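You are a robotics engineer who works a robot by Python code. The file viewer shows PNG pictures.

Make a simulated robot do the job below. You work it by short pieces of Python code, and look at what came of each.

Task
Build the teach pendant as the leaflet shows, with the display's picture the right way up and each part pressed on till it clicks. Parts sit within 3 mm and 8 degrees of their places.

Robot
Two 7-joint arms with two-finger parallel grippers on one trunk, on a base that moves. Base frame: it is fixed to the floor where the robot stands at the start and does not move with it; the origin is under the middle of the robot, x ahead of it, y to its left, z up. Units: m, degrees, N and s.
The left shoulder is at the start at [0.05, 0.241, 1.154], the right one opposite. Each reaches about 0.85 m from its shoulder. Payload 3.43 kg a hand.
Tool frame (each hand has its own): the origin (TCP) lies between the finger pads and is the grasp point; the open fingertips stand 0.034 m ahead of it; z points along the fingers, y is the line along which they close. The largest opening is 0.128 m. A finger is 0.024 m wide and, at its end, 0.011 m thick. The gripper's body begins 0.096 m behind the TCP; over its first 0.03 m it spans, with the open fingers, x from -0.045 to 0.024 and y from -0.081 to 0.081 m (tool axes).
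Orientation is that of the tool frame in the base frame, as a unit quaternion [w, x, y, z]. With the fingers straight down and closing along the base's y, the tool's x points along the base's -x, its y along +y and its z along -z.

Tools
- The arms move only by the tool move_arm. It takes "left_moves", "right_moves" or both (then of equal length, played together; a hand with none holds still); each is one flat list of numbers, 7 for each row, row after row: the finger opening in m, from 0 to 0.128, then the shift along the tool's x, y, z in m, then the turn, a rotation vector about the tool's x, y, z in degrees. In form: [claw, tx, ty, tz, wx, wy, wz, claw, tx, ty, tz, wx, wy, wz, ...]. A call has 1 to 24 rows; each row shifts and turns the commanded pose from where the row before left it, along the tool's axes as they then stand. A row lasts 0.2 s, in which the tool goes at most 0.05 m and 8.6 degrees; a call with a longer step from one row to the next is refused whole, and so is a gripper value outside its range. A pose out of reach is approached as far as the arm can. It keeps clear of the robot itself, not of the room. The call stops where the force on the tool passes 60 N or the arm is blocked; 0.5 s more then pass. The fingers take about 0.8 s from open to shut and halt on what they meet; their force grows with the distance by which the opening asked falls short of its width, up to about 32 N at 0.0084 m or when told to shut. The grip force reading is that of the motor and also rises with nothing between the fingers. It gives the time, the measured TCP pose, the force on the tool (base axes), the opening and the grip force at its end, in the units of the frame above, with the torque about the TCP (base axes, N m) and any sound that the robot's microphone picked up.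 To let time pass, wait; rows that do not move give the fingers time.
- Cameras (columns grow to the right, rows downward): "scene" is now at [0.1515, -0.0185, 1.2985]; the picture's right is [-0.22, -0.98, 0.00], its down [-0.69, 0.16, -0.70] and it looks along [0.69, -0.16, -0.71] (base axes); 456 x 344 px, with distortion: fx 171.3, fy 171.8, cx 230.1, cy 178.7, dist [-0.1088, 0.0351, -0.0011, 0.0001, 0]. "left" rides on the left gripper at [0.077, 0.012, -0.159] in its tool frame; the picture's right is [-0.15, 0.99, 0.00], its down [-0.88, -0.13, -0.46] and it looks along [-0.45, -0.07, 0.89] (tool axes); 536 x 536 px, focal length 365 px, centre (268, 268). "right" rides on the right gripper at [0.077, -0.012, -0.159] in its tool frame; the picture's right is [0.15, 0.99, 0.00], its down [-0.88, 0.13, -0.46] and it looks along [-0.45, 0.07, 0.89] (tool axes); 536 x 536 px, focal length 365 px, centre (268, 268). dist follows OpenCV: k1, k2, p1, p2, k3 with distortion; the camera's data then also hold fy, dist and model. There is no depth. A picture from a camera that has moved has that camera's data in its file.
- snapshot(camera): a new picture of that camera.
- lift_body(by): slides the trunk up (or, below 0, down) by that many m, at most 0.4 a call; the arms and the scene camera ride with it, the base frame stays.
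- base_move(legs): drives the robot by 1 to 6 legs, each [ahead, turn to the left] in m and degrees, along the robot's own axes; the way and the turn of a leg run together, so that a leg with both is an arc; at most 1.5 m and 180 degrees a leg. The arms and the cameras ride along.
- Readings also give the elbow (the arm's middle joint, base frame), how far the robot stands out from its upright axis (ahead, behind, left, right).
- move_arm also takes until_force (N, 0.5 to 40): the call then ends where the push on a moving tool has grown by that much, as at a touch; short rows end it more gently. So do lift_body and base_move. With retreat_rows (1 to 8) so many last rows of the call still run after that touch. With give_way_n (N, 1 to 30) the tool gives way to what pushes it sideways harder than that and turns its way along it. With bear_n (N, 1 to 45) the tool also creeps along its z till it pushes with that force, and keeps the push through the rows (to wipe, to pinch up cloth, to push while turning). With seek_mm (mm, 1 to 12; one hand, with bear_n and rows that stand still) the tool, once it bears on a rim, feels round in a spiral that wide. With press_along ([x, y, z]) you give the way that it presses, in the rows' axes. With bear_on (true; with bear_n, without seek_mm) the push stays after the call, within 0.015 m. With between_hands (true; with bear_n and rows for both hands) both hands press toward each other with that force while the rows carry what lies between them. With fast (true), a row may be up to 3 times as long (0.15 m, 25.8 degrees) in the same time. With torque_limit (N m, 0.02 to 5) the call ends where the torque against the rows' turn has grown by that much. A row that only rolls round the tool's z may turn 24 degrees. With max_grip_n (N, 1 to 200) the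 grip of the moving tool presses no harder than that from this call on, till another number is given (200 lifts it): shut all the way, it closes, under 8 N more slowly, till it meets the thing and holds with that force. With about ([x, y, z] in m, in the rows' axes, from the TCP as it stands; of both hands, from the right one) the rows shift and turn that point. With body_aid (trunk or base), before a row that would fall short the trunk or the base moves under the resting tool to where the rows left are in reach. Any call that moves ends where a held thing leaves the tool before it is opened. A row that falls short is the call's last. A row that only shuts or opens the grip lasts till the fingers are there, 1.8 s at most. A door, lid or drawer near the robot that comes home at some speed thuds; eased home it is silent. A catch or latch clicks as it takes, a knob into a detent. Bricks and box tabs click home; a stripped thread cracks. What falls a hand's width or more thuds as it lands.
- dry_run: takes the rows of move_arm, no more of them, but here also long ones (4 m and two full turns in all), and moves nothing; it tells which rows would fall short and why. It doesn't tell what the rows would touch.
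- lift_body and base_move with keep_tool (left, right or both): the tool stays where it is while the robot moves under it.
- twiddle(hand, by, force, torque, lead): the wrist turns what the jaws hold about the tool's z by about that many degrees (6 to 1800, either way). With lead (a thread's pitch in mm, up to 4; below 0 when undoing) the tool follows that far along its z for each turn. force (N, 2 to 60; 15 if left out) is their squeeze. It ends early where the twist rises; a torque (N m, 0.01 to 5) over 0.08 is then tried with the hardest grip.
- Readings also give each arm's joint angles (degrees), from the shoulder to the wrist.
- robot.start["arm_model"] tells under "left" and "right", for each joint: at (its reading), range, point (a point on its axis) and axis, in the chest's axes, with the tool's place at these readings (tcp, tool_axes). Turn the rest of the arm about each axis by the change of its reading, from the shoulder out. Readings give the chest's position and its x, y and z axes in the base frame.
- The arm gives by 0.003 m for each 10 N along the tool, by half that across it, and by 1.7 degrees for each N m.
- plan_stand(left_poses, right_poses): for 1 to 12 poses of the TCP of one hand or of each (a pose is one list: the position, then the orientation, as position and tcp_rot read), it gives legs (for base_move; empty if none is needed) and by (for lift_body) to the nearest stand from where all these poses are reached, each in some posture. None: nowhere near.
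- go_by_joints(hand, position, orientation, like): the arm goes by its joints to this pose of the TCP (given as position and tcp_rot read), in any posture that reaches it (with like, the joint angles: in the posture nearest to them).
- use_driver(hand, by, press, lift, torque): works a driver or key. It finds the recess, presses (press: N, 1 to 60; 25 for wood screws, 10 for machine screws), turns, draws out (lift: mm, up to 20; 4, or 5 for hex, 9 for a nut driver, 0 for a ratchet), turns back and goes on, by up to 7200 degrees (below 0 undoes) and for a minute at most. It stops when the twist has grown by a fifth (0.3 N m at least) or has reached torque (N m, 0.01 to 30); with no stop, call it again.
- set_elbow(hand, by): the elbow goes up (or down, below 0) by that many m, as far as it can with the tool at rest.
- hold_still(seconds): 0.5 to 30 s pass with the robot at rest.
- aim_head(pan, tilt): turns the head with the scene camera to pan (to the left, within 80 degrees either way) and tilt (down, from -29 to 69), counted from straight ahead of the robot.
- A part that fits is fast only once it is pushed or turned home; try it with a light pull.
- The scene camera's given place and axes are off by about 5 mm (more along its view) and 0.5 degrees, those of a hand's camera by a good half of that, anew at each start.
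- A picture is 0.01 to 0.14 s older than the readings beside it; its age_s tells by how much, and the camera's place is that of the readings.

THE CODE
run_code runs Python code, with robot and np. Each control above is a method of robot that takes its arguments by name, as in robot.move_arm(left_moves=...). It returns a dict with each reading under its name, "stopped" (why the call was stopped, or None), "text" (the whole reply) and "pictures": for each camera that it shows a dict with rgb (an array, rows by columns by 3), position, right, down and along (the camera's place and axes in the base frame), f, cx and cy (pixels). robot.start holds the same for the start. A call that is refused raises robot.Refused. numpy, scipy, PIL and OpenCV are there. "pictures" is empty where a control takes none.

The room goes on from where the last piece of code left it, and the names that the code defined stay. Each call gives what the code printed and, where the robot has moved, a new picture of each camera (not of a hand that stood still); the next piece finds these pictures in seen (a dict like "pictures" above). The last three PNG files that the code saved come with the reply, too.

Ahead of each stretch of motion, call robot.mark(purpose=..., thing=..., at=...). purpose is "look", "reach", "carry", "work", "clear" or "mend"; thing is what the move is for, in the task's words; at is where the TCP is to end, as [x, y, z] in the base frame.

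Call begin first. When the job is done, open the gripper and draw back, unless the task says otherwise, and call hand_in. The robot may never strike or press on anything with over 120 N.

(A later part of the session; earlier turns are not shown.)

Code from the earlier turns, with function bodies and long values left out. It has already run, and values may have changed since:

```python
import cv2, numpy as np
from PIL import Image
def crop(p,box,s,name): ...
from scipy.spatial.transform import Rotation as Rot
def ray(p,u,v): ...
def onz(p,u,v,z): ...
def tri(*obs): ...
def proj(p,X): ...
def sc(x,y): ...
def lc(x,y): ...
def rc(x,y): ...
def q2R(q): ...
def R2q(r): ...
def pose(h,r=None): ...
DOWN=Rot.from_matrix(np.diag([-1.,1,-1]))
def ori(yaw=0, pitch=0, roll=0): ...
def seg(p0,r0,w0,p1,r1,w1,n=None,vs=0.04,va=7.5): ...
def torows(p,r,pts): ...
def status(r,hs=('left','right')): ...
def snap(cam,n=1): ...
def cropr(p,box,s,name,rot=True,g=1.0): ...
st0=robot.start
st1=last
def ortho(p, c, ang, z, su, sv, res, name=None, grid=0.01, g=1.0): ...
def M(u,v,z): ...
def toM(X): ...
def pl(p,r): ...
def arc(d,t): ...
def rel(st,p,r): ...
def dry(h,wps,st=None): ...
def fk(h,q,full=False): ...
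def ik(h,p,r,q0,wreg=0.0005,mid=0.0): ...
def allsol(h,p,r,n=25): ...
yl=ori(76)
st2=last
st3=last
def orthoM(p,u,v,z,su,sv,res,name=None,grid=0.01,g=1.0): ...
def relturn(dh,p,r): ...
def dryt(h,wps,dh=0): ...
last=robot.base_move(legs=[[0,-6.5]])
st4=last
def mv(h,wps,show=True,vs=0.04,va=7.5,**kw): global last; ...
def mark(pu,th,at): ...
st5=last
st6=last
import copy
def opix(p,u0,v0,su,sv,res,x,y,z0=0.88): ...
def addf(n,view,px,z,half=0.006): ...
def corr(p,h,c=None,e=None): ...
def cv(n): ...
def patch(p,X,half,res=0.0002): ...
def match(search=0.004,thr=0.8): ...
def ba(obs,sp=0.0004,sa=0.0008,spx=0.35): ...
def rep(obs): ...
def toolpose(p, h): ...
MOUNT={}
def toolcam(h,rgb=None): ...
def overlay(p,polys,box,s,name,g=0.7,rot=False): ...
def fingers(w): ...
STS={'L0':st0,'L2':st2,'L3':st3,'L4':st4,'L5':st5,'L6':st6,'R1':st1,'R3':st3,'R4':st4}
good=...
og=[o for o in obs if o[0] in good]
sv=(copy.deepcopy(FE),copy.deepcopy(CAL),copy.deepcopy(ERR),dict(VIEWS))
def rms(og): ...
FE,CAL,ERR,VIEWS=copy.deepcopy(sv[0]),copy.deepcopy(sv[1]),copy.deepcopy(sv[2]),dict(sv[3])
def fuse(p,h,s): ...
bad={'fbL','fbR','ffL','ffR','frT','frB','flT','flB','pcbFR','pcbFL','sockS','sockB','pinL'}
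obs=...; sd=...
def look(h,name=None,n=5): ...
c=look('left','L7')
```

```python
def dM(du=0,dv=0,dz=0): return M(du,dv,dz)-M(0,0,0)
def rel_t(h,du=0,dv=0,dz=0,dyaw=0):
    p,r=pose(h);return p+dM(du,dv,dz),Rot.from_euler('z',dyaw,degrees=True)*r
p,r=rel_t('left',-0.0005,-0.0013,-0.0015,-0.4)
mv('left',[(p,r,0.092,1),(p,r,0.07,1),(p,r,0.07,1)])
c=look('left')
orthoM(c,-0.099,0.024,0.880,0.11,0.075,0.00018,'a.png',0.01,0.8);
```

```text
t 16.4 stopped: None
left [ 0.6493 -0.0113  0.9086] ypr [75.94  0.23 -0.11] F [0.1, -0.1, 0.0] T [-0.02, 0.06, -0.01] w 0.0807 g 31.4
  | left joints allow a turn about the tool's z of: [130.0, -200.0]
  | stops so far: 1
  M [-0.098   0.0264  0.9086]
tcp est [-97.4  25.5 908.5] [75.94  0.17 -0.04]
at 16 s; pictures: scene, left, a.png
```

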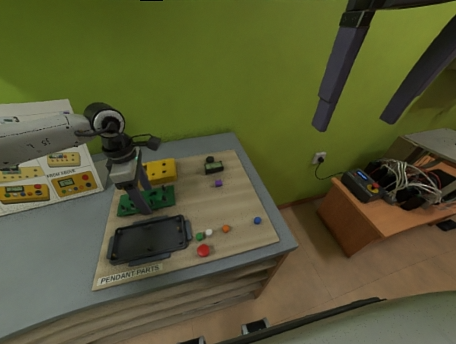

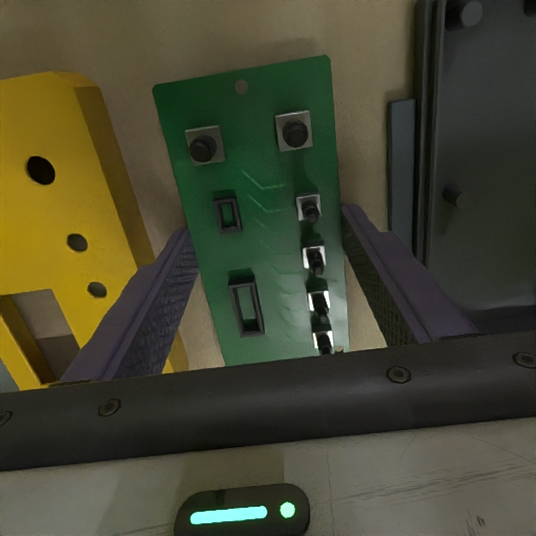

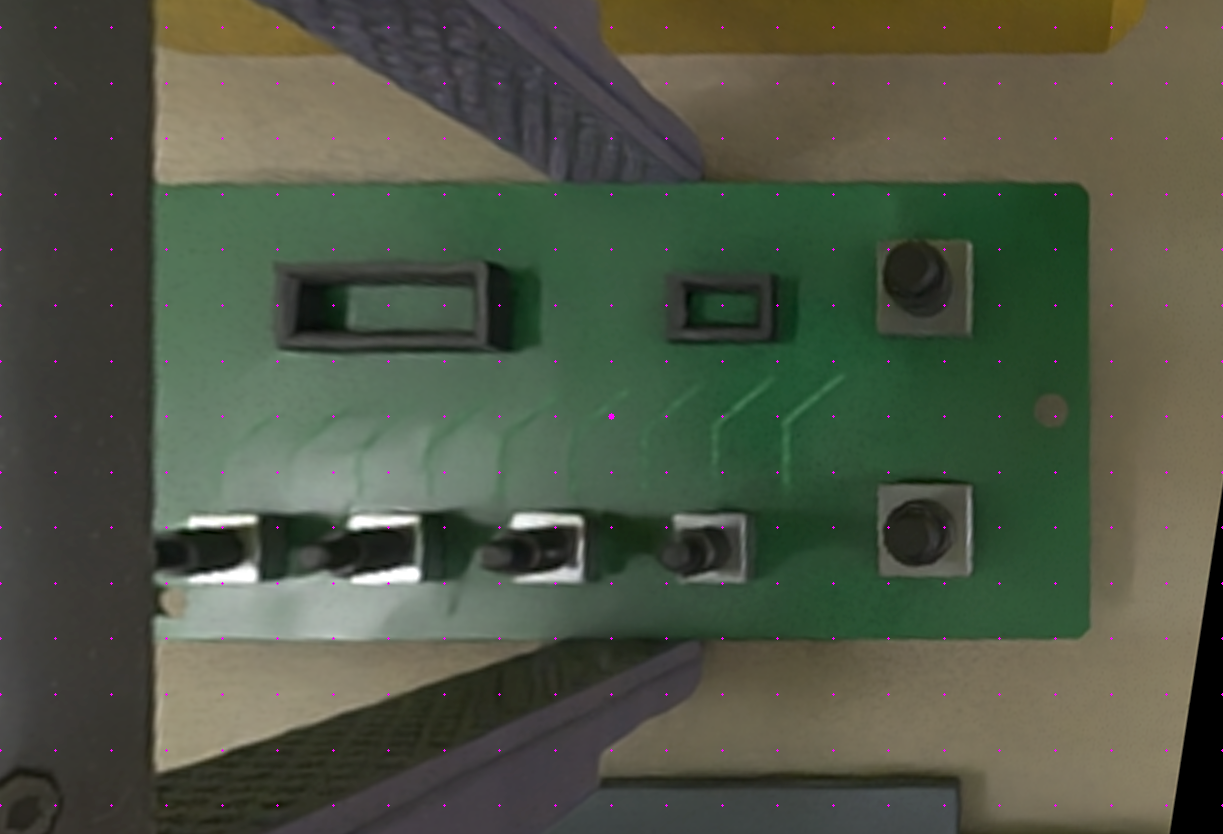

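```python
def inhand(c,X): return (np.atleast_2d(X)-c['tcp'])@c['R']
cg=c
mark('carry','circuit board',M(-0.0853,-0.1056,0.918))
p,r=pose('left')
mv('left',[(M(-0.097,0.025,0.935),yl,None,2),(M(-0.096,0.01,0.956),yl,None,1),(M(-0.087,-0.09,0.958),yl,None,3),(M(-0.0853,-0.1056,0.948),yl,None,1),(M(-0.0853,-0.1056,0.934),yl,None,2)])
c=look('left','L8')
orthoM(c,-0.087,-0.106,0.880+c['tcp'][2]-cg['tcp'][2],0.11,0.075,0.00018,'a.png',0.01,0.7)
orthoM(c,-0.087,-0.106,0.886,0.12,0.075,0.00018,'b.png',0.01,0.7);
```

```text
t 18.7 stopped: None
left [0.5159 0.0093 0.9333] ypr [75.94  0.23 -0.11] F [0.0, 0.0, -0.5] T [-0.01, -0.03, 0.01] w 0.0807 g 32.0
  | left joints allow a turn about the tool's z of: [160.0, -180.0]
  | stops so far: 1
  M [-0.0857 -0.108   0.9333]
tcp est [ -85.3 -107.   932.9] [75.94  0.16 -0.08]
at 19 s; pictures: scene, left, a.png, b.png
```

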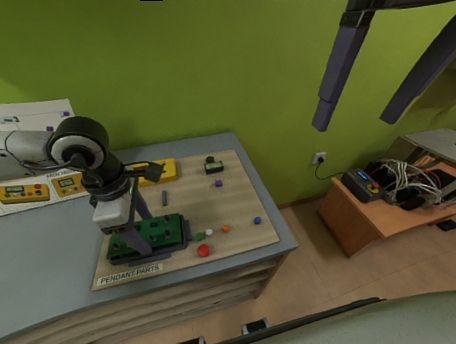

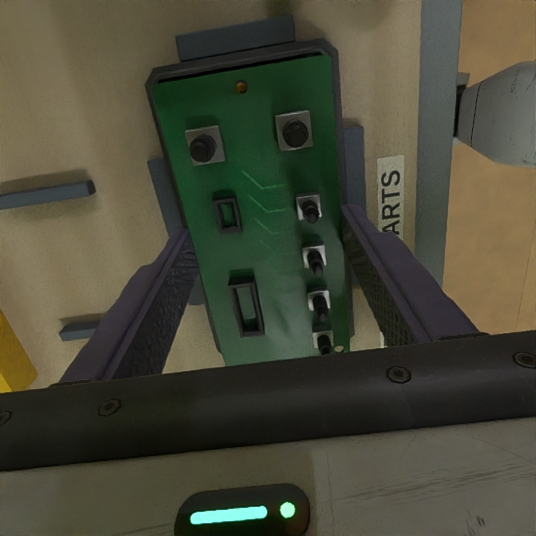

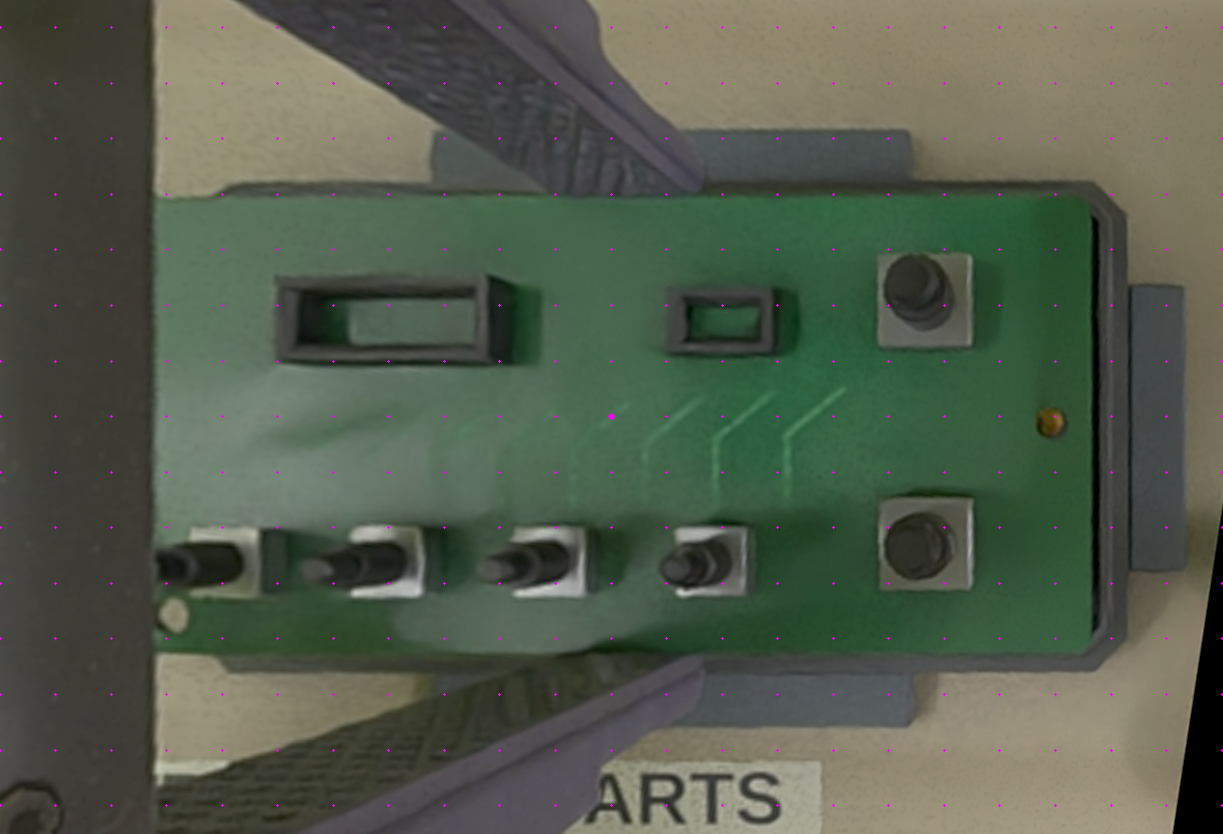

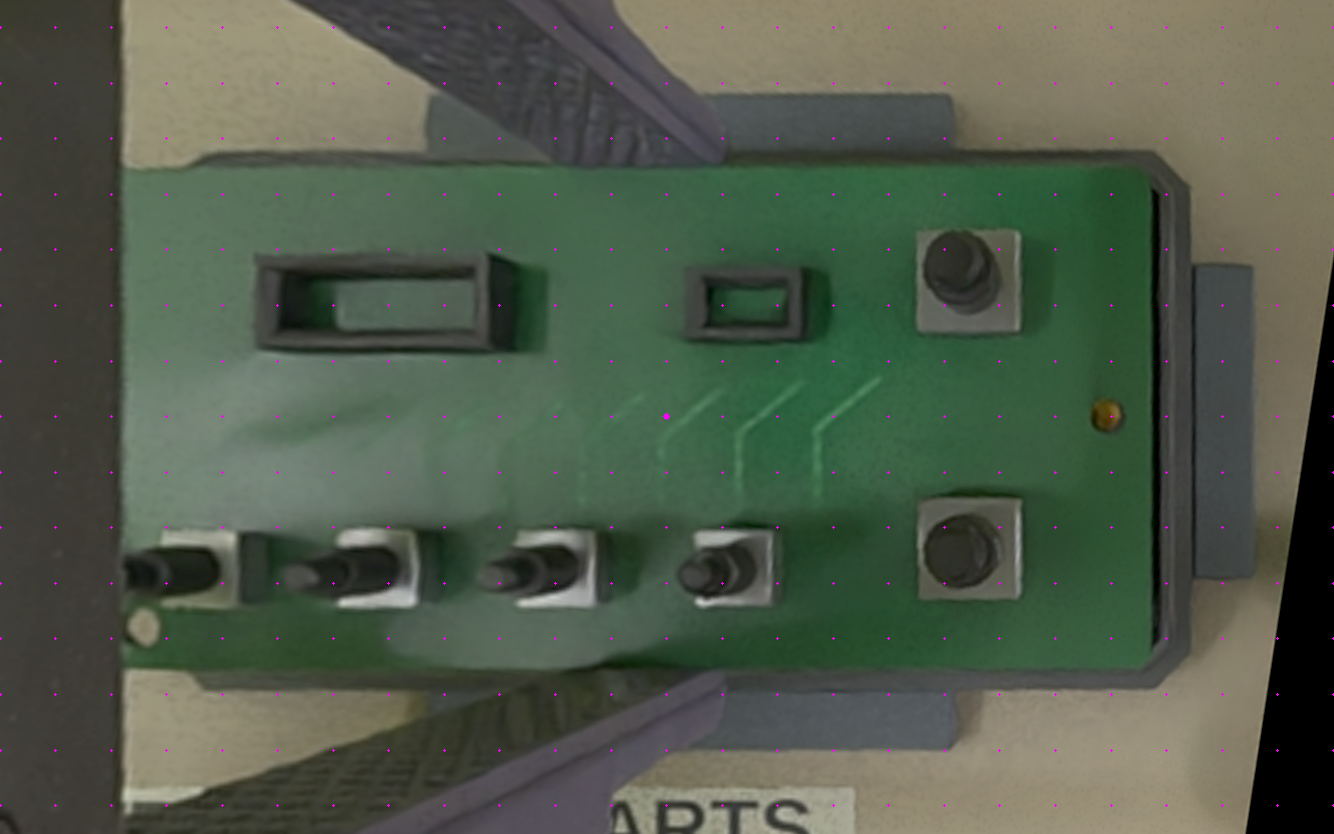

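```python
mark('work','circuit board',M(-0.0853,-0.1063,0.9175))
p,r=rel_t('left',0,0.0004,-0.0175)
mv('left',[(p,r,None,6)],until_force=8)
c=look('left')
orthoM(c,-0.087,-0.106,0.880+c['tcp'][2]-cg['tcp'][2],0.11,0.075,0.00018,'a.png',0.01,0.7);
```

```text
t 20.5 stopped: stopped in row 6 (left hand): the force on the tool changed by as much as was asked; the commanded pose now lies on the row's line, as far along as the tool got
left [0.5183 0.0084 0.923 ] ypr [75.87  0.23 -0.11] F [0.4, 0.8, 0.9] T [0.03, 0.07, 0.01] w 0.0807 g 32.2
  | left joints allow a turn about the tool's z of: [160.0, -180.0]
  | stops so far: 1
  | stopped in row 6 (left hand): the force on the tool changed by as much as was asked; the commanded pose now lies on the row's line, as far along as the tool got
  M [-0.0854 -0.1055  0.923 ]
tcp est [ -85.2 -105.6  922.9] [75.85  0.13 -0.03]
at 20 s; pictures: scene, left, a.png
```

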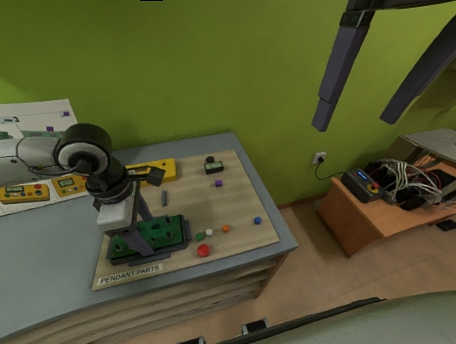

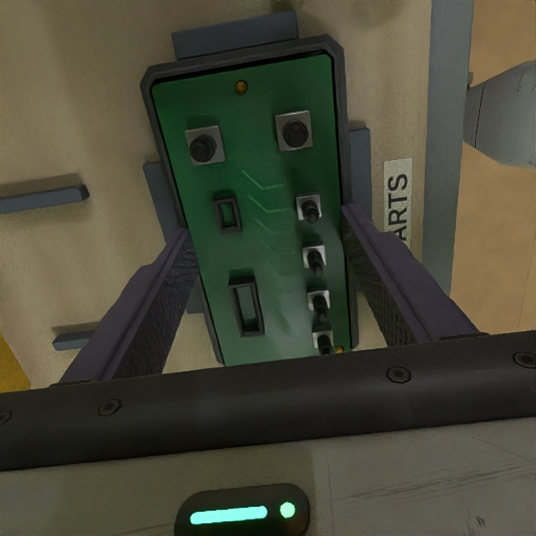

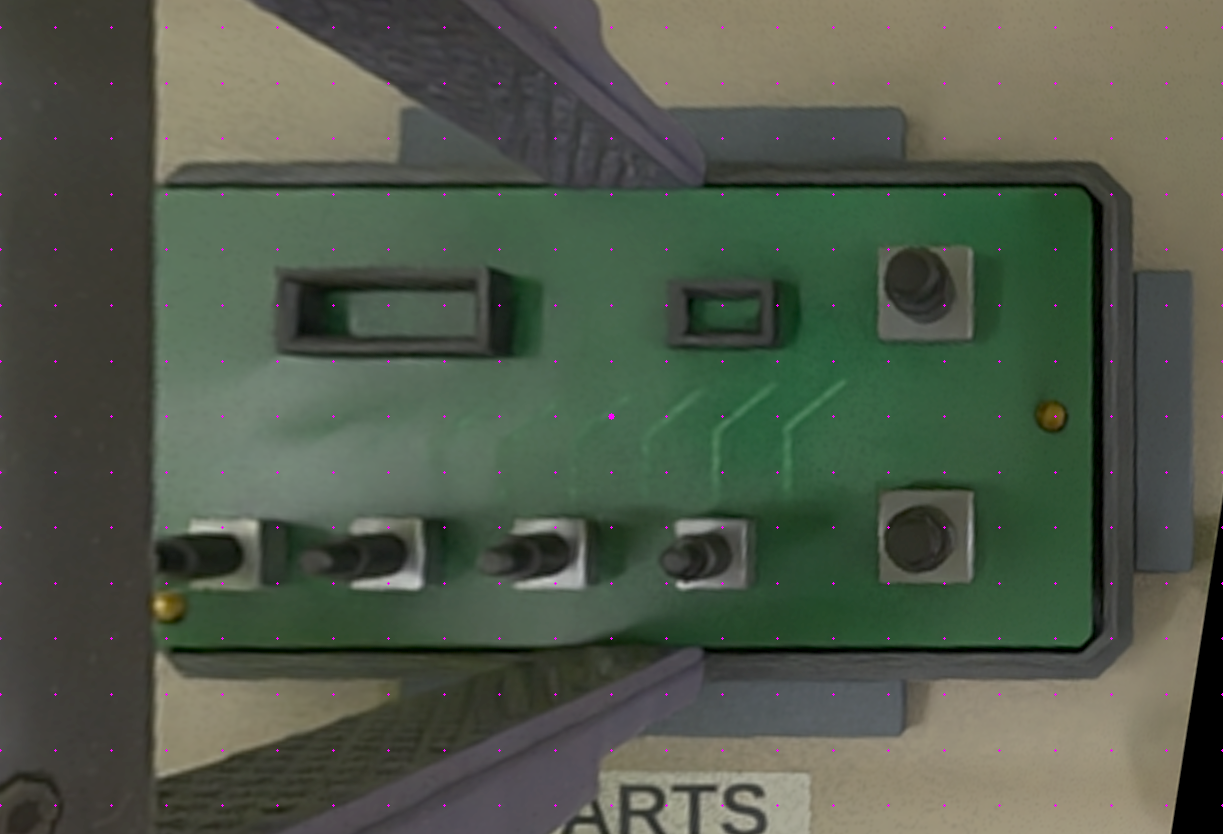

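```python
p,r=rel_t('left',0,0,-0.011)
mv('left',[(p,r,None,7)],until_force=22)
c=look('left')
orthoM(c,-0.087,-0.106,0.880+c['tcp'][2]-cg['tcp'][2],0.11,0.075,0.00018,'a.png',0.01,0.7);
```

```text
t 22.5 stopped: stopped in row 7 (left hand): the force on the tool changed by as much as was asked; the commanded pose now lies on the row's line, as far along as the tool got
left [0.5184 0.0082 0.9231] ypr [75.87  0.23 -0.11] F [0.9, -1.3, 0.5] T [0.01, 0.06, 0.0] w 0.0807 g 31.7
  | left joints allow a turn about the tool's z of: [160.0, -180.0]
  | stops so far: 1
  | stopped in row 7 (left hand): the force on the tool changed by as much as was asked; the commanded pose now lies on the row's line, as far along as the tool got
  M [-0.0852 -0.1054  0.9231]
tcp est [ -85.  -105.4  923. ] [75.86  0.15 -0.05]
at 22 s; pictures: scene, a.png
```

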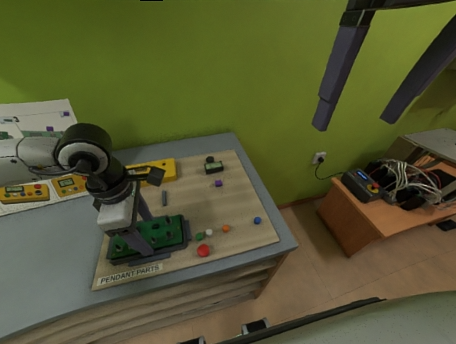

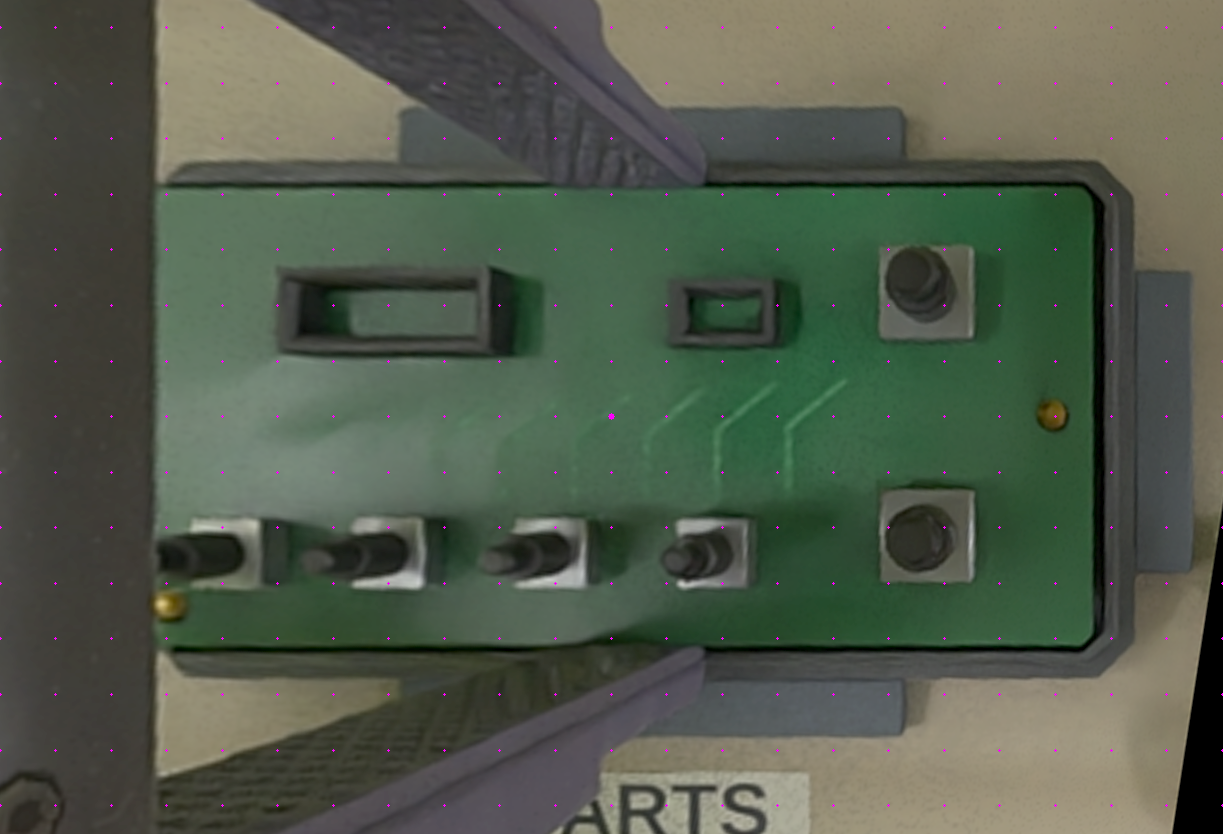

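```python
mark('work','circuit board',M(-0.090,-0.103,0.925))
p,r=pose('left')
mv('left',[(p+dM(0,0,0.001),r,0.092,1),(p+dM(0,0,0.002),r,0.092,1),(p+dM(0,0,0.004),r,0.092,1),(M(-0.088,-0.105,0.962),yl,0.092,2)])
c=look('left','L9')
orthoM(c,-0.087,-0.106,0.891,0.11,0.075,0.00018,'a.png',0.01,0.7);
```

```text
t 23.9 stopped: None
left [0.5202 0.0128 0.9593] ypr [75.94 -0.18 -0.14] F [-0.3, -0.8, -0.2] T [0.01, 0.01, -0.02] w 0.0921 g 0.1
  | left joints allow a turn about the tool's z of: [160.0, -180.0]
  | stops so far: 1
  M [-0.0901 -0.1047  0.9593]
tcp est [ -89.3 -105.7  958.6] [75.94 -0.22 -0.17]
at 24 s; pictures: scene, left, a.png
```

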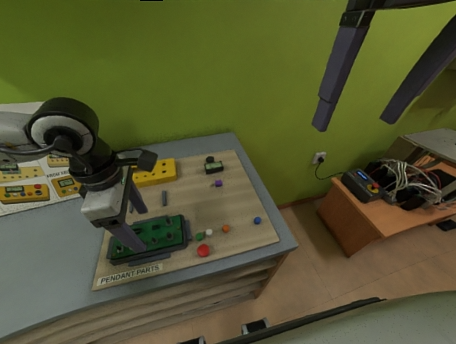

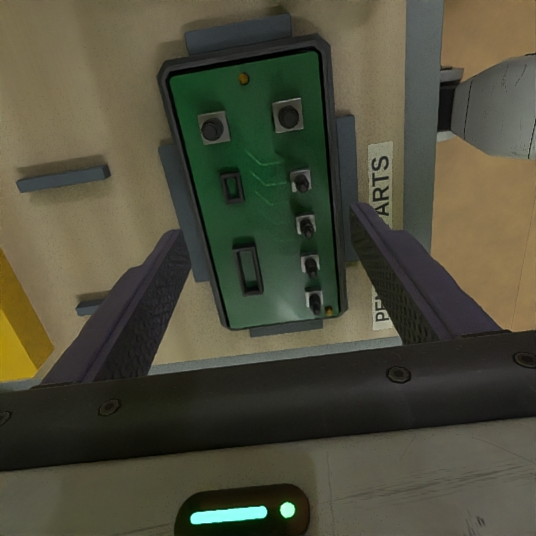

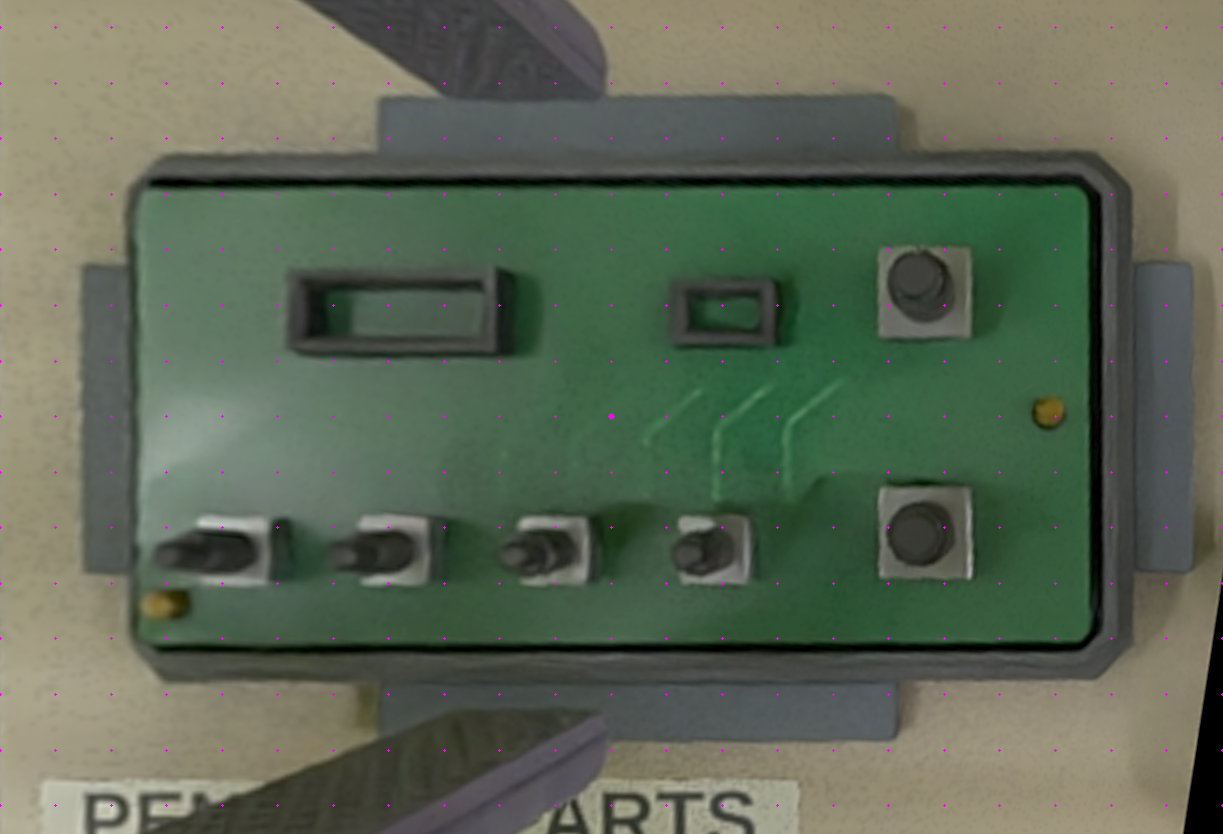

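```python
p,r=pose('left')
mv('left',[(M(-0.090,-0.103,0.958),yl,0.0,1),(None,None,0.0,1),(M(-0.090,-0.103,0.934),yl,0.0,2)])
p,r=rel_t('left',0,0,-0.02)
mv('left',[(p,r,None,8)],until_force=25)
c=look('left')
orthoM(c,-0.087,-0.106,0.890,0.11,0.075,0.00018,'a.png',0.01,0.7);
```

```text
t 25.4 stopped: None
left [0.5074 0.0129 0.9504] ypr [75.93 -0.36  3.07] F [-31.0, 10.0, 38.9] T [0.7, 1.28, 0.14] w 0.0004 g 25.0
  | left joints allow a turn about the tool's z of: [160.0, -180.0]
  | stops so far: 1
  M [-0.0871 -0.1172  0.9504]
t 26.5 stopped: stopped in row 4 (left hand): the force on the tool passed its limit at 61 N (the readings are from after the stop); the commanded pose is now the measured one
left [0.5116 0.0112 0.9463] ypr [75.75 -0.89  3.95] F [0.9, -1.3, -0.5] T [-0.03, -0.1, 0.0] w 0.0004 g 0.1
  | left joints allow a turn about the tool's z of: [160.0, -180.0]
  | stops so far: 2, the hardest at 61 N
  | stopped in row 4 (left hand): the force on the tool passed its limit at 61 N (the readings are from after the stop); the commanded pose is now the measured one
  M [-0.0865 -0.1127  0.9463]
tcp est [ -86.4 -113.3  945.9] [75.8  -0.88  3.85]
at 27 s; hardest force stop 61 N; pictures: scene, left, a.png
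```

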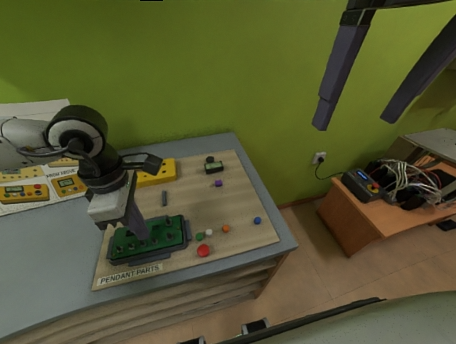

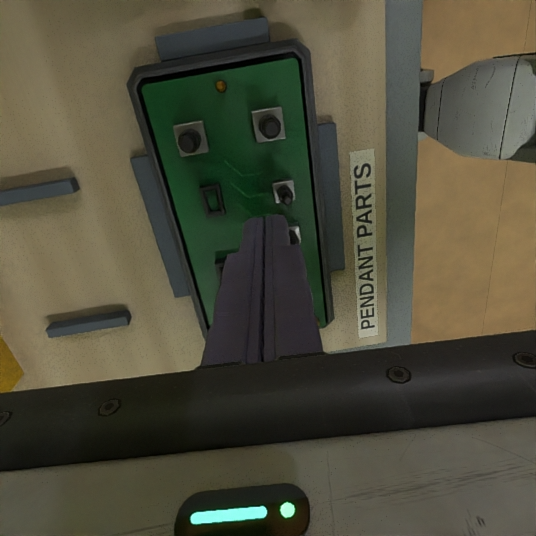

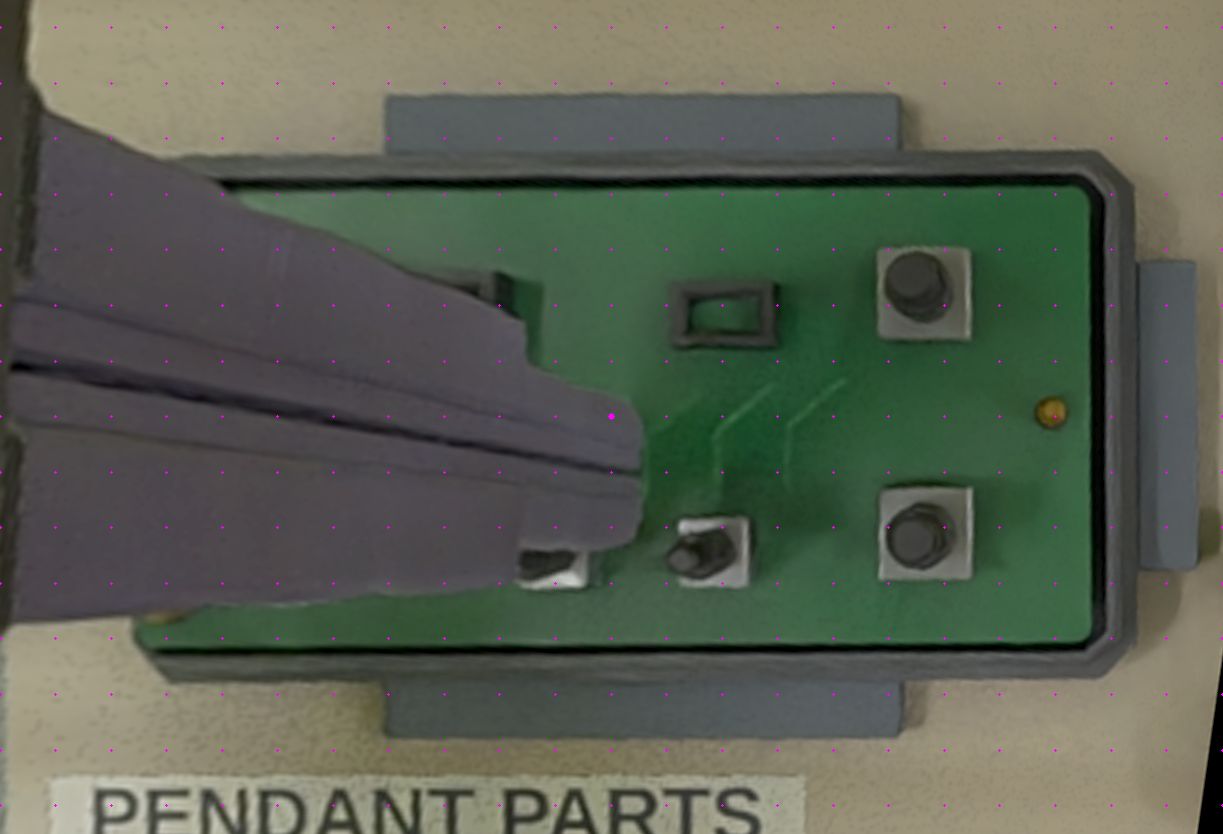

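```python
mark('mend','circuit board',M(-0.090,-0.103,0.945))
p,r=pose('left')
mv('left',[(p+dM(0,0.003,0.005),r,0.0,1),(M(-0.089,-0.102,0.948),yl,0.0,2)])
c=look('left')
orthoM(c,-0.087,-0.106,0.890,0.11,0.075,0.00018,'a.png',0.01,0.7);
print(last['text'])
```

```text
t 27.7 stopped: None
left [0.5199 0.0115 0.9483] ypr [75.87  0.39 -0.13] F [0.5, 0.5, -0.6] T [-0.01, 0.01, 0.01] w 0.0004 g 0.0
  | left joints allow a turn about the tool's z of: [160.0, -180.0]
  | stops so far: 2, the hardest at 61 N
  M [-0.0888 -0.1047  0.9483]
tcp est [ -88.5 -103.5  948.8] [75.82  0.35 -0.17]
time: 27.7
left_position: [0.5199, 0.0115, 0.9483]
left_tcp_rot: [-0.002, -0.615, 0.789, -0.003]
left_ft_force: [0.5, 0.5, -0.6]
left_ft_torque: [-0.01, 0.01, 0.01]
left_width: 0.0004
left_grasp_force: 0.0
left_joint angles: [97.2, 40.5, -92.3, 116.7, -84.2, 89.4, -11.3]
left_elbow: [0.5148, 0.3146, 1.1841]
right_position: [0.3588, -0.372, 1.2058]
right_tcp_rot: [0.0, 0.146, 0.989, 0.0]
right_ft_force: [-0.5, -0.4, -0.6]
right_ft_torque: [0.0, 0.02, 0.0]
right_width: 0.128
right_grasp_force: 0.1
right_joint angles: [-11.6, 134.8, 43.4, 102.6, 139.3, -99.9, 39.6]
right_elbow: [0.0849, -0.4734, 1.3731]
left joints allow a turn about the tool's z of: [160.0, -180.0]
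trunk travel left (down, up): [-0.326, 0.075]
robot x, y, heading: [0.1079, -0.0101, -16.7]
stands out: [0.455, 0.28, 0.486, 0.526]
chest position: [0.1083, -0.0095, 1.1542]
chest axes: [[0.9576, -0.2882, -0.0001], [0.2882, 0.9576, 0.0001], [0.0001, -0.0001, 1.0]]
head pan, tilt: [-12.8, 45.3]
stops so far: 2, the hardest at 61 N
at 28 s; pictures: scene, left, a.png
```

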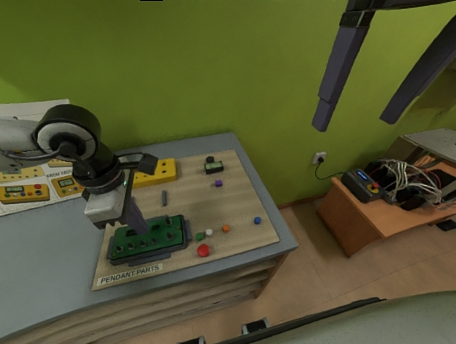

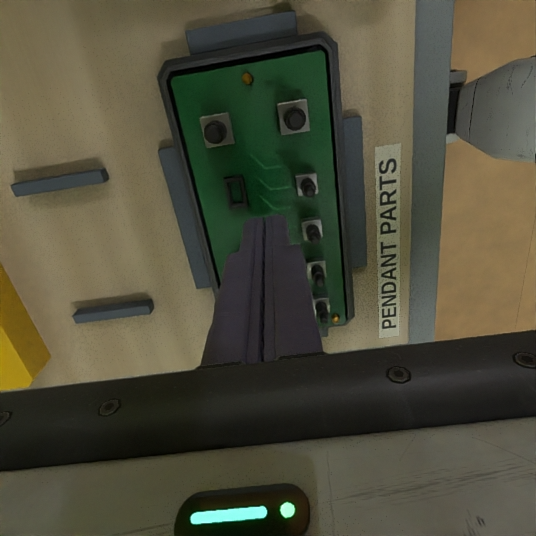

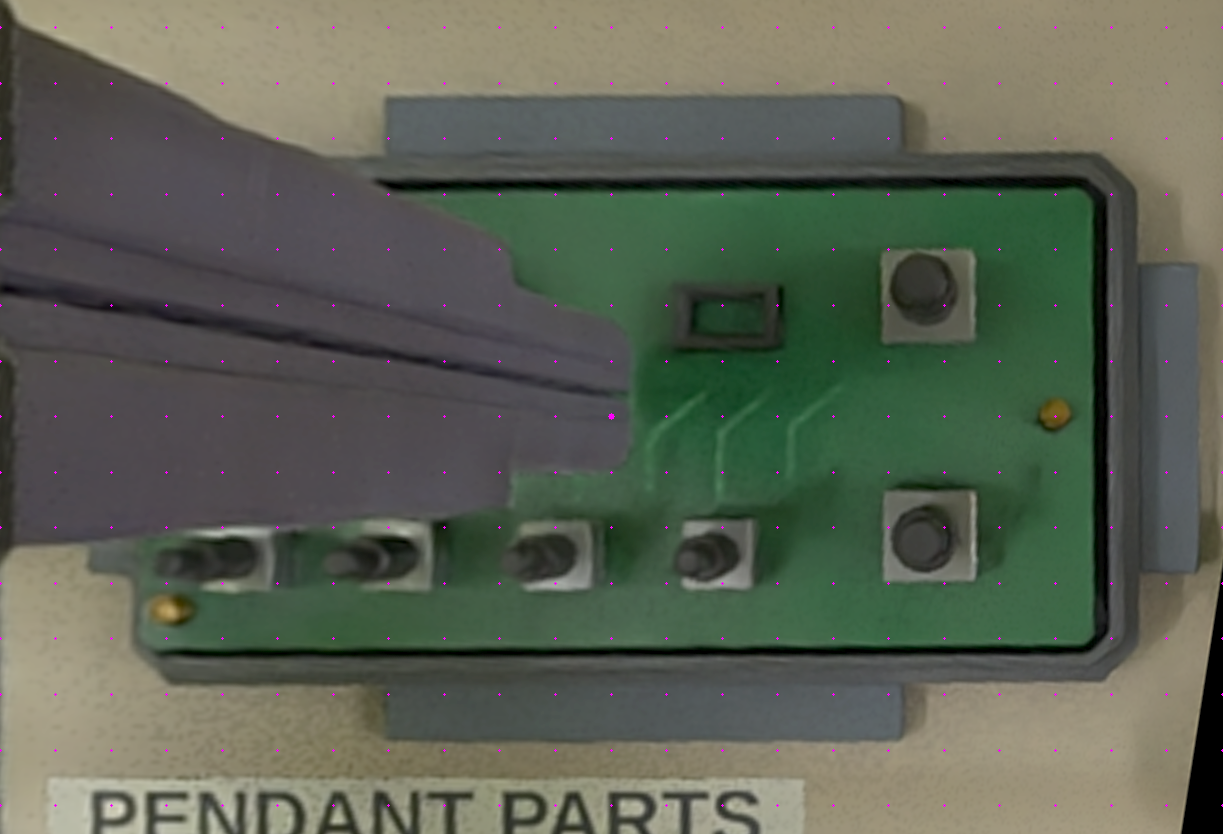

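```python
mark('work','circuit board',M(-0.089,-0.103,0.924))
p,r=rel_t('left',-0.0005,0.001,-0.036)
mv('left',[(p,r,None,10)],until_force=25)
c=look('left')
orthoM(c,-0.087,-0.106,0.890,0.11,0.075,0.00018,'a.png',0.01,0.7);
```

```text
t 30.4 stopped: stopped in row 10 (left hand): the force on the tool changed by as much as was asked; the commanded pose now lies on the row's line, as far along as the tool got
left [0.5232 0.0127 0.9265] ypr [75.87  0.3  -0.2 ] F [0.3, 0.2, 4.8] T [0.08, 0.02, 0.03] w 0.0004 g 0.0
  | left joints allow a turn about the tool's z of: [160.0, -180.0]
  | stops so far: 2, the hardest at 61 N
  | stopped in row 10 (left hand): the force on the tool changed by as much as was asked; the commanded pose now lies on the row's line, as far along as the tool got
  M [-0.0908 -0.1018  0.9265]
tcp est [ -90.4 -101.2  926.1] [75.84  0.23 -0.2 ]
at 30 s; pictures: scene, left, a.png
```

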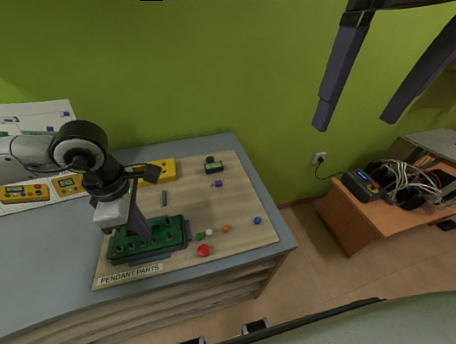

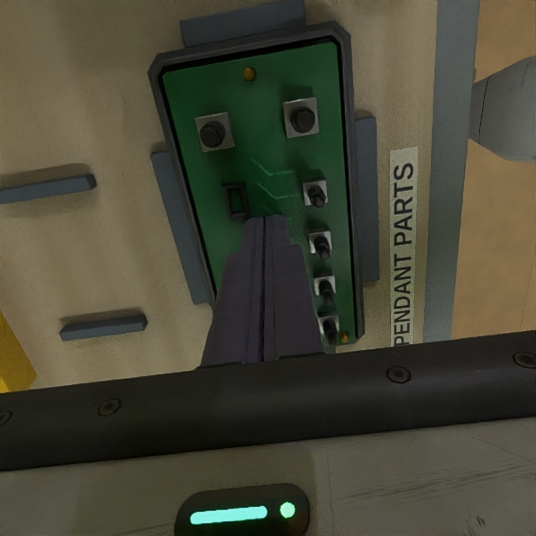

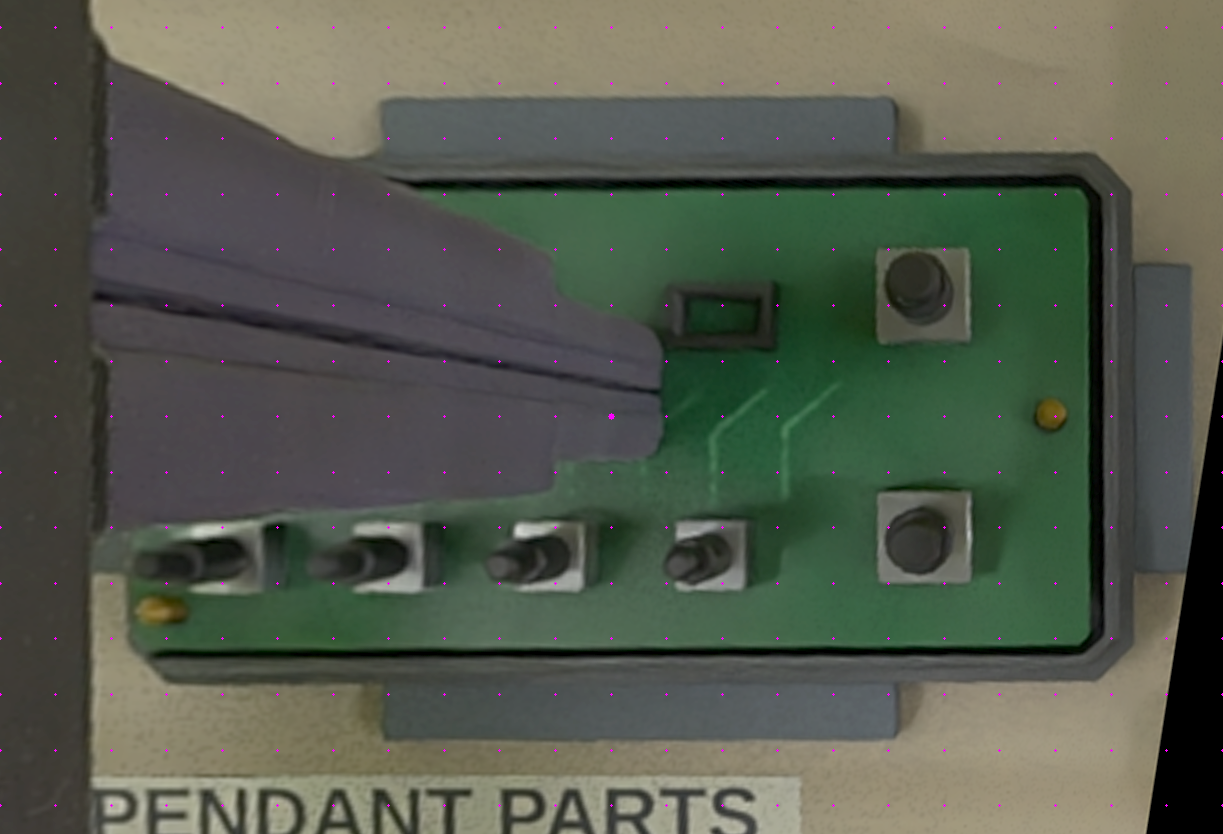

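```python
print(last.keys());print(STS['L9']['text'][-700:]);print('----');print(last['text'][-700:])
c10=look('left','L10')
def profile(p,a,b,z,wd,n=400,ch=None):
    # intensity along a->b (mat coords), averaged over +-wd sideways
    a=np.array(a);b=np.array(b);d=(b-a)/np.linalg.norm(b-a);nn=np.array([-d[1],d[0]])
    t=np.linspace(0,1,n);s=np.linspace(-wd,wd,41)
    uv=a+t[:,None,None]*(b-a)+s[None,:,None]*nn
    X=M(0,0,z)+uv[...,:1]*dM(1,0,0)+uv[...,1:]*dM(0,1,0)
    px=proj(p,X.reshape(-1,3)).reshape(n,41,2).astype(np.float32)
    im=cv2.remap(p['rgb'].astype(np.float32),px[...,0],px[...,1],cv2.INTER_CUBIC).mean(1)
    return a+t[:,None]*(b-a),im
try:
    import matplotlib; matplotlib.use('Agg'); import matplotlib.pyplot as plt; HAVE=True
except Exception as e: HAVE=False
print(HAVE)
for it in range(2):
    obs=[o for o in match(0.004) if o[0] not in bad and not(o[1] in('L8','L9','L10') and (o[0][:3] in('pcb','pos','pin','hol') ))];sd=ba(obs,sp=0.00035,sa=0.001,spx=0.25)
for h in CAL: print(h,CAL[h][:3]*1000,np.degrees(CAL[h][3:]))
for n in FE:
    if n not in bad and n[0] in 'pl': print(n,(toM(FE[n]['X'])*1000).round(1),[o[1] for o in obs if o[0]==n])
ims=[]
for v in('L2','L3','L4','L5','L6','L0'):
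    ims.append(orthoM(cv(v),-0.087,-0.106,0.8875,0.012,0.055,0.0001,None,0.005,0.6))
Image.fromarray(np.hstack(ims)).save('a.png')
```

```text
dict_keys(['stopped', 'text', 'time', 'left_position', 'left_tcp_rot', 'left_ft_force', 'left_ft_torque', 'left_width', 'left_grasp_force', 'left_joint angles', 'left_elbow', 'right_position', 'right_tcp_rot', 'right_ft_force', 'right_ft_torque', 'right_width', 'right_grasp_force', 'right_joint angles', 'right_elbow', "left joints allow a turn about the tool's z of", 'trunk travel left (down, up)', 'robot x, y, heading', 'stands out', 'chest position', 'chest axes', 'head pan, tilt', 'stops so far', 'stopped in row 10 (left hand)', 'pictures'])
_elbow: [0.5142, 0.3103, 1.1915]
right_position: [0.3587, -0.3729, 1.2052]
right_tcp_rot: [0.0, 0.146, 0.989, -0.001]
right_ft_force: [-0.2, 0.3, 0.3]
right_ft_torque: [0.01, 0.04, -0.06]
right_width: 0.128
right_grasp_force: 0.0
right_joint angles: [-11.6, 134.8, 43.4, 102.5, 139.3, -99.9, 39.6]
right_elbow: [0.0831, -0.4742, 1.3753]
left joints allow a turn about the tool's z of: [160.0, -180.0]
trunk travel left (down, up): [-0.326, 0.075]
robot x, y, heading: [0.1079, -0.0101, -16.7]
stands out: [0.452, 0.28, 0.484, 0.526]
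chest position: [0.1095, -0.0099, 1.1549]
chest axes: [[0.9576, -0.2882, 0.0], [0.2882, 0.9576, 0.0], [0.0001, 0.0, 1.0]]
head pan, tilt: [-12.8, 45.3]
stops so far: 1
----
right_width: 0.128
right_grasp_force: 0.0
right_joint angles: [-11.6, 134.8, 43.4, 102.6, 139.3, -99.9, 39.6]
right_elbow: [0.0849, -0.4734, 1.3731]
left joints allow a turn about the tool's z of: [160.0, -180.0]
trunk travel left (down, up): [-0.326, 0.075]
robot x, y, heading: [0.108, -0.0102, -16.7]
stands out: [0.457, 0.28, 0.487, 0.526]
chest position: [0.1079, -0.0094, 1.154]
chest axes: [[0.9575, -0.2883, 0.0004], [0.2883, 0.9575, 0.0], [-0.0004, 0.0001, 1.0]]
head pan, tilt: [-12.8, 45.3]
stops so far: 2, the hardest at 61 N
stopped in row 10 (left hand): the force on the tool changed by as much as was asked; the commanded pose now lies on the row's line, as far along as the tool got
tcp est [ -90.4 -101.2  926.1] [75.84  0.23 -0.2 ]
False
left [ 0.8413 -0.3981  0.5294] [ 0.1689 -0.0264  0.2141]
right [-0.3215 -0.9532 -1.1984] [-0.0669  0.0429 -0.0181]
postBL [-166.   -72.1  887.9] ['L4', 'L0', 'L2', 'L3', 'L5', 'L6']
postBM [-86.4 -75.9 887.2] ['L4', 'L3', 'R3']
postBR [ -8.1 -72.2 887.2] ['L4', 'L3']
postFM [ -87.  -136.1  888.4] ['L4', 'L3', 'L5']
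postFR [  -7.7 -140.1  887.7] ['L4', 'L0', 'L3', 'L5', 'R4']
pinR [  -8.1 -106.1  893.9] ['L4', 'L3']
lP [-194.7 -185.   868.2] ['L4', 'L0', 'L2', 'L3', 'R1']
lN [-173.3 -185.1  868.2] ['L4', 'L0', 'L2', 'L3', 'R1', 'L10']
lT [-127.7 -184.8  868.1] ['L4', 'L0', 'L2', 'L3', 'L5', 'R1', 'L10']
lA [-103.1 -184.9  868.3] ['L4', 'L0', 'L2', 'L3', 'L5', 'R1', 'L10']
lR [ -90.2 -184.7  868.2] ['L4', 'L0', 'L2', 'L3', 'L5', 'R1', 'L8', 'L9', 'L10']
lS [ -70.1 -184.8  868.2] ['L4', 'L0', 'L2', 'L3', 'L5', 'R1', 'L8', 'L9', 'L10']
pcbBR [-12.7  64.3 880.7] ['L4', 'L3', 'L5', 'L6', 'L7']
pcbBL [-184.3   65.   879.9] ['L5', 'L3', 'L6', 'R3']
purple [132.8  35.3 883.5] ['R3', 'R1', 'R4']
at 30 s; pictures: a.png
```

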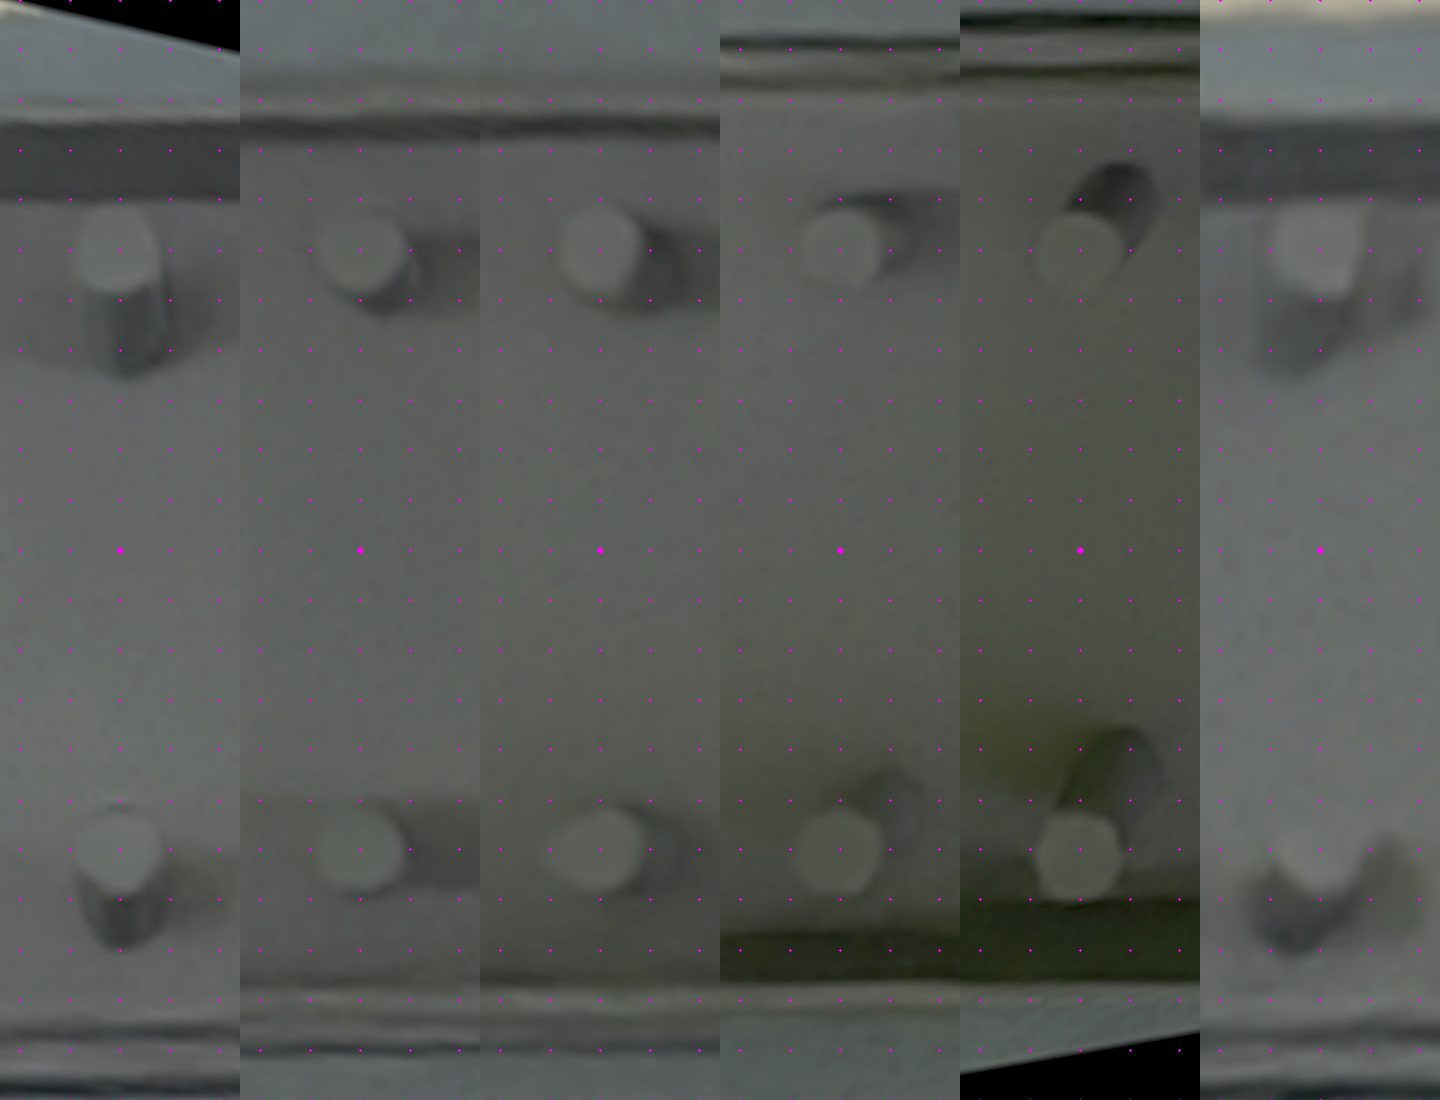

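```python
mv('left',[(None,None,0.0,8)],bear_n=40)
```

```text
t 32.4 stopped: None
left [0.5228 0.0126 0.9261] ypr [75.78  0.13 -0.91] F [-0.8, 7.1, 39.2] T [0.29, 0.05, -0.04] w 0.0004 g 0.1
  | left joints allow a turn about the tool's z of: [160.0, -180.0]
  | stops so far: 2, the hardest at 61 N
  M [-0.0906 -0.1021  0.9261]
at 32 s; pictures: scene
```

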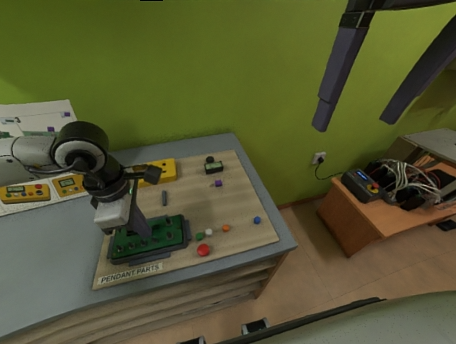

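```python
r_=robot.snapshot(camera='left');print(r_.get('left_ft_force'),r_.get('left_position'))
mark('reach','circuit board',M(-0.086,-0.106,0.925))
p,r=pose('left')
mv('left',[(p+dM(0.001,0,0.02),r,0.0,1),(M(-0.087,-0.105,0.964),r,0.0,1),(None,None,0.094,1)])
c=look('left')
orthoM(c,-0.087,-0.106,0.890,0.11,0.075,0.00018,'a.png',0.01,0.7);
```

```text
None None
t 34.1 stopped: None
left [0.5152 0.0111 0.9497] ypr [76.03  0.33  0.69] F [-2.8, 1.0, 8.8] T [0.23, 0.58, -0.03] w 0.0948 g 1.2
  | left joints allow a turn about the tool's z of: [160.0, -180.0]
  | stops so far: 2, the hardest at 61 N
  M [-0.0873 -0.1092  0.9497]
tcp est [ -85.9 -108.4  949.3] [76.    0.3   0.75]
at 34 s; pictures: scene, left, a.png
```

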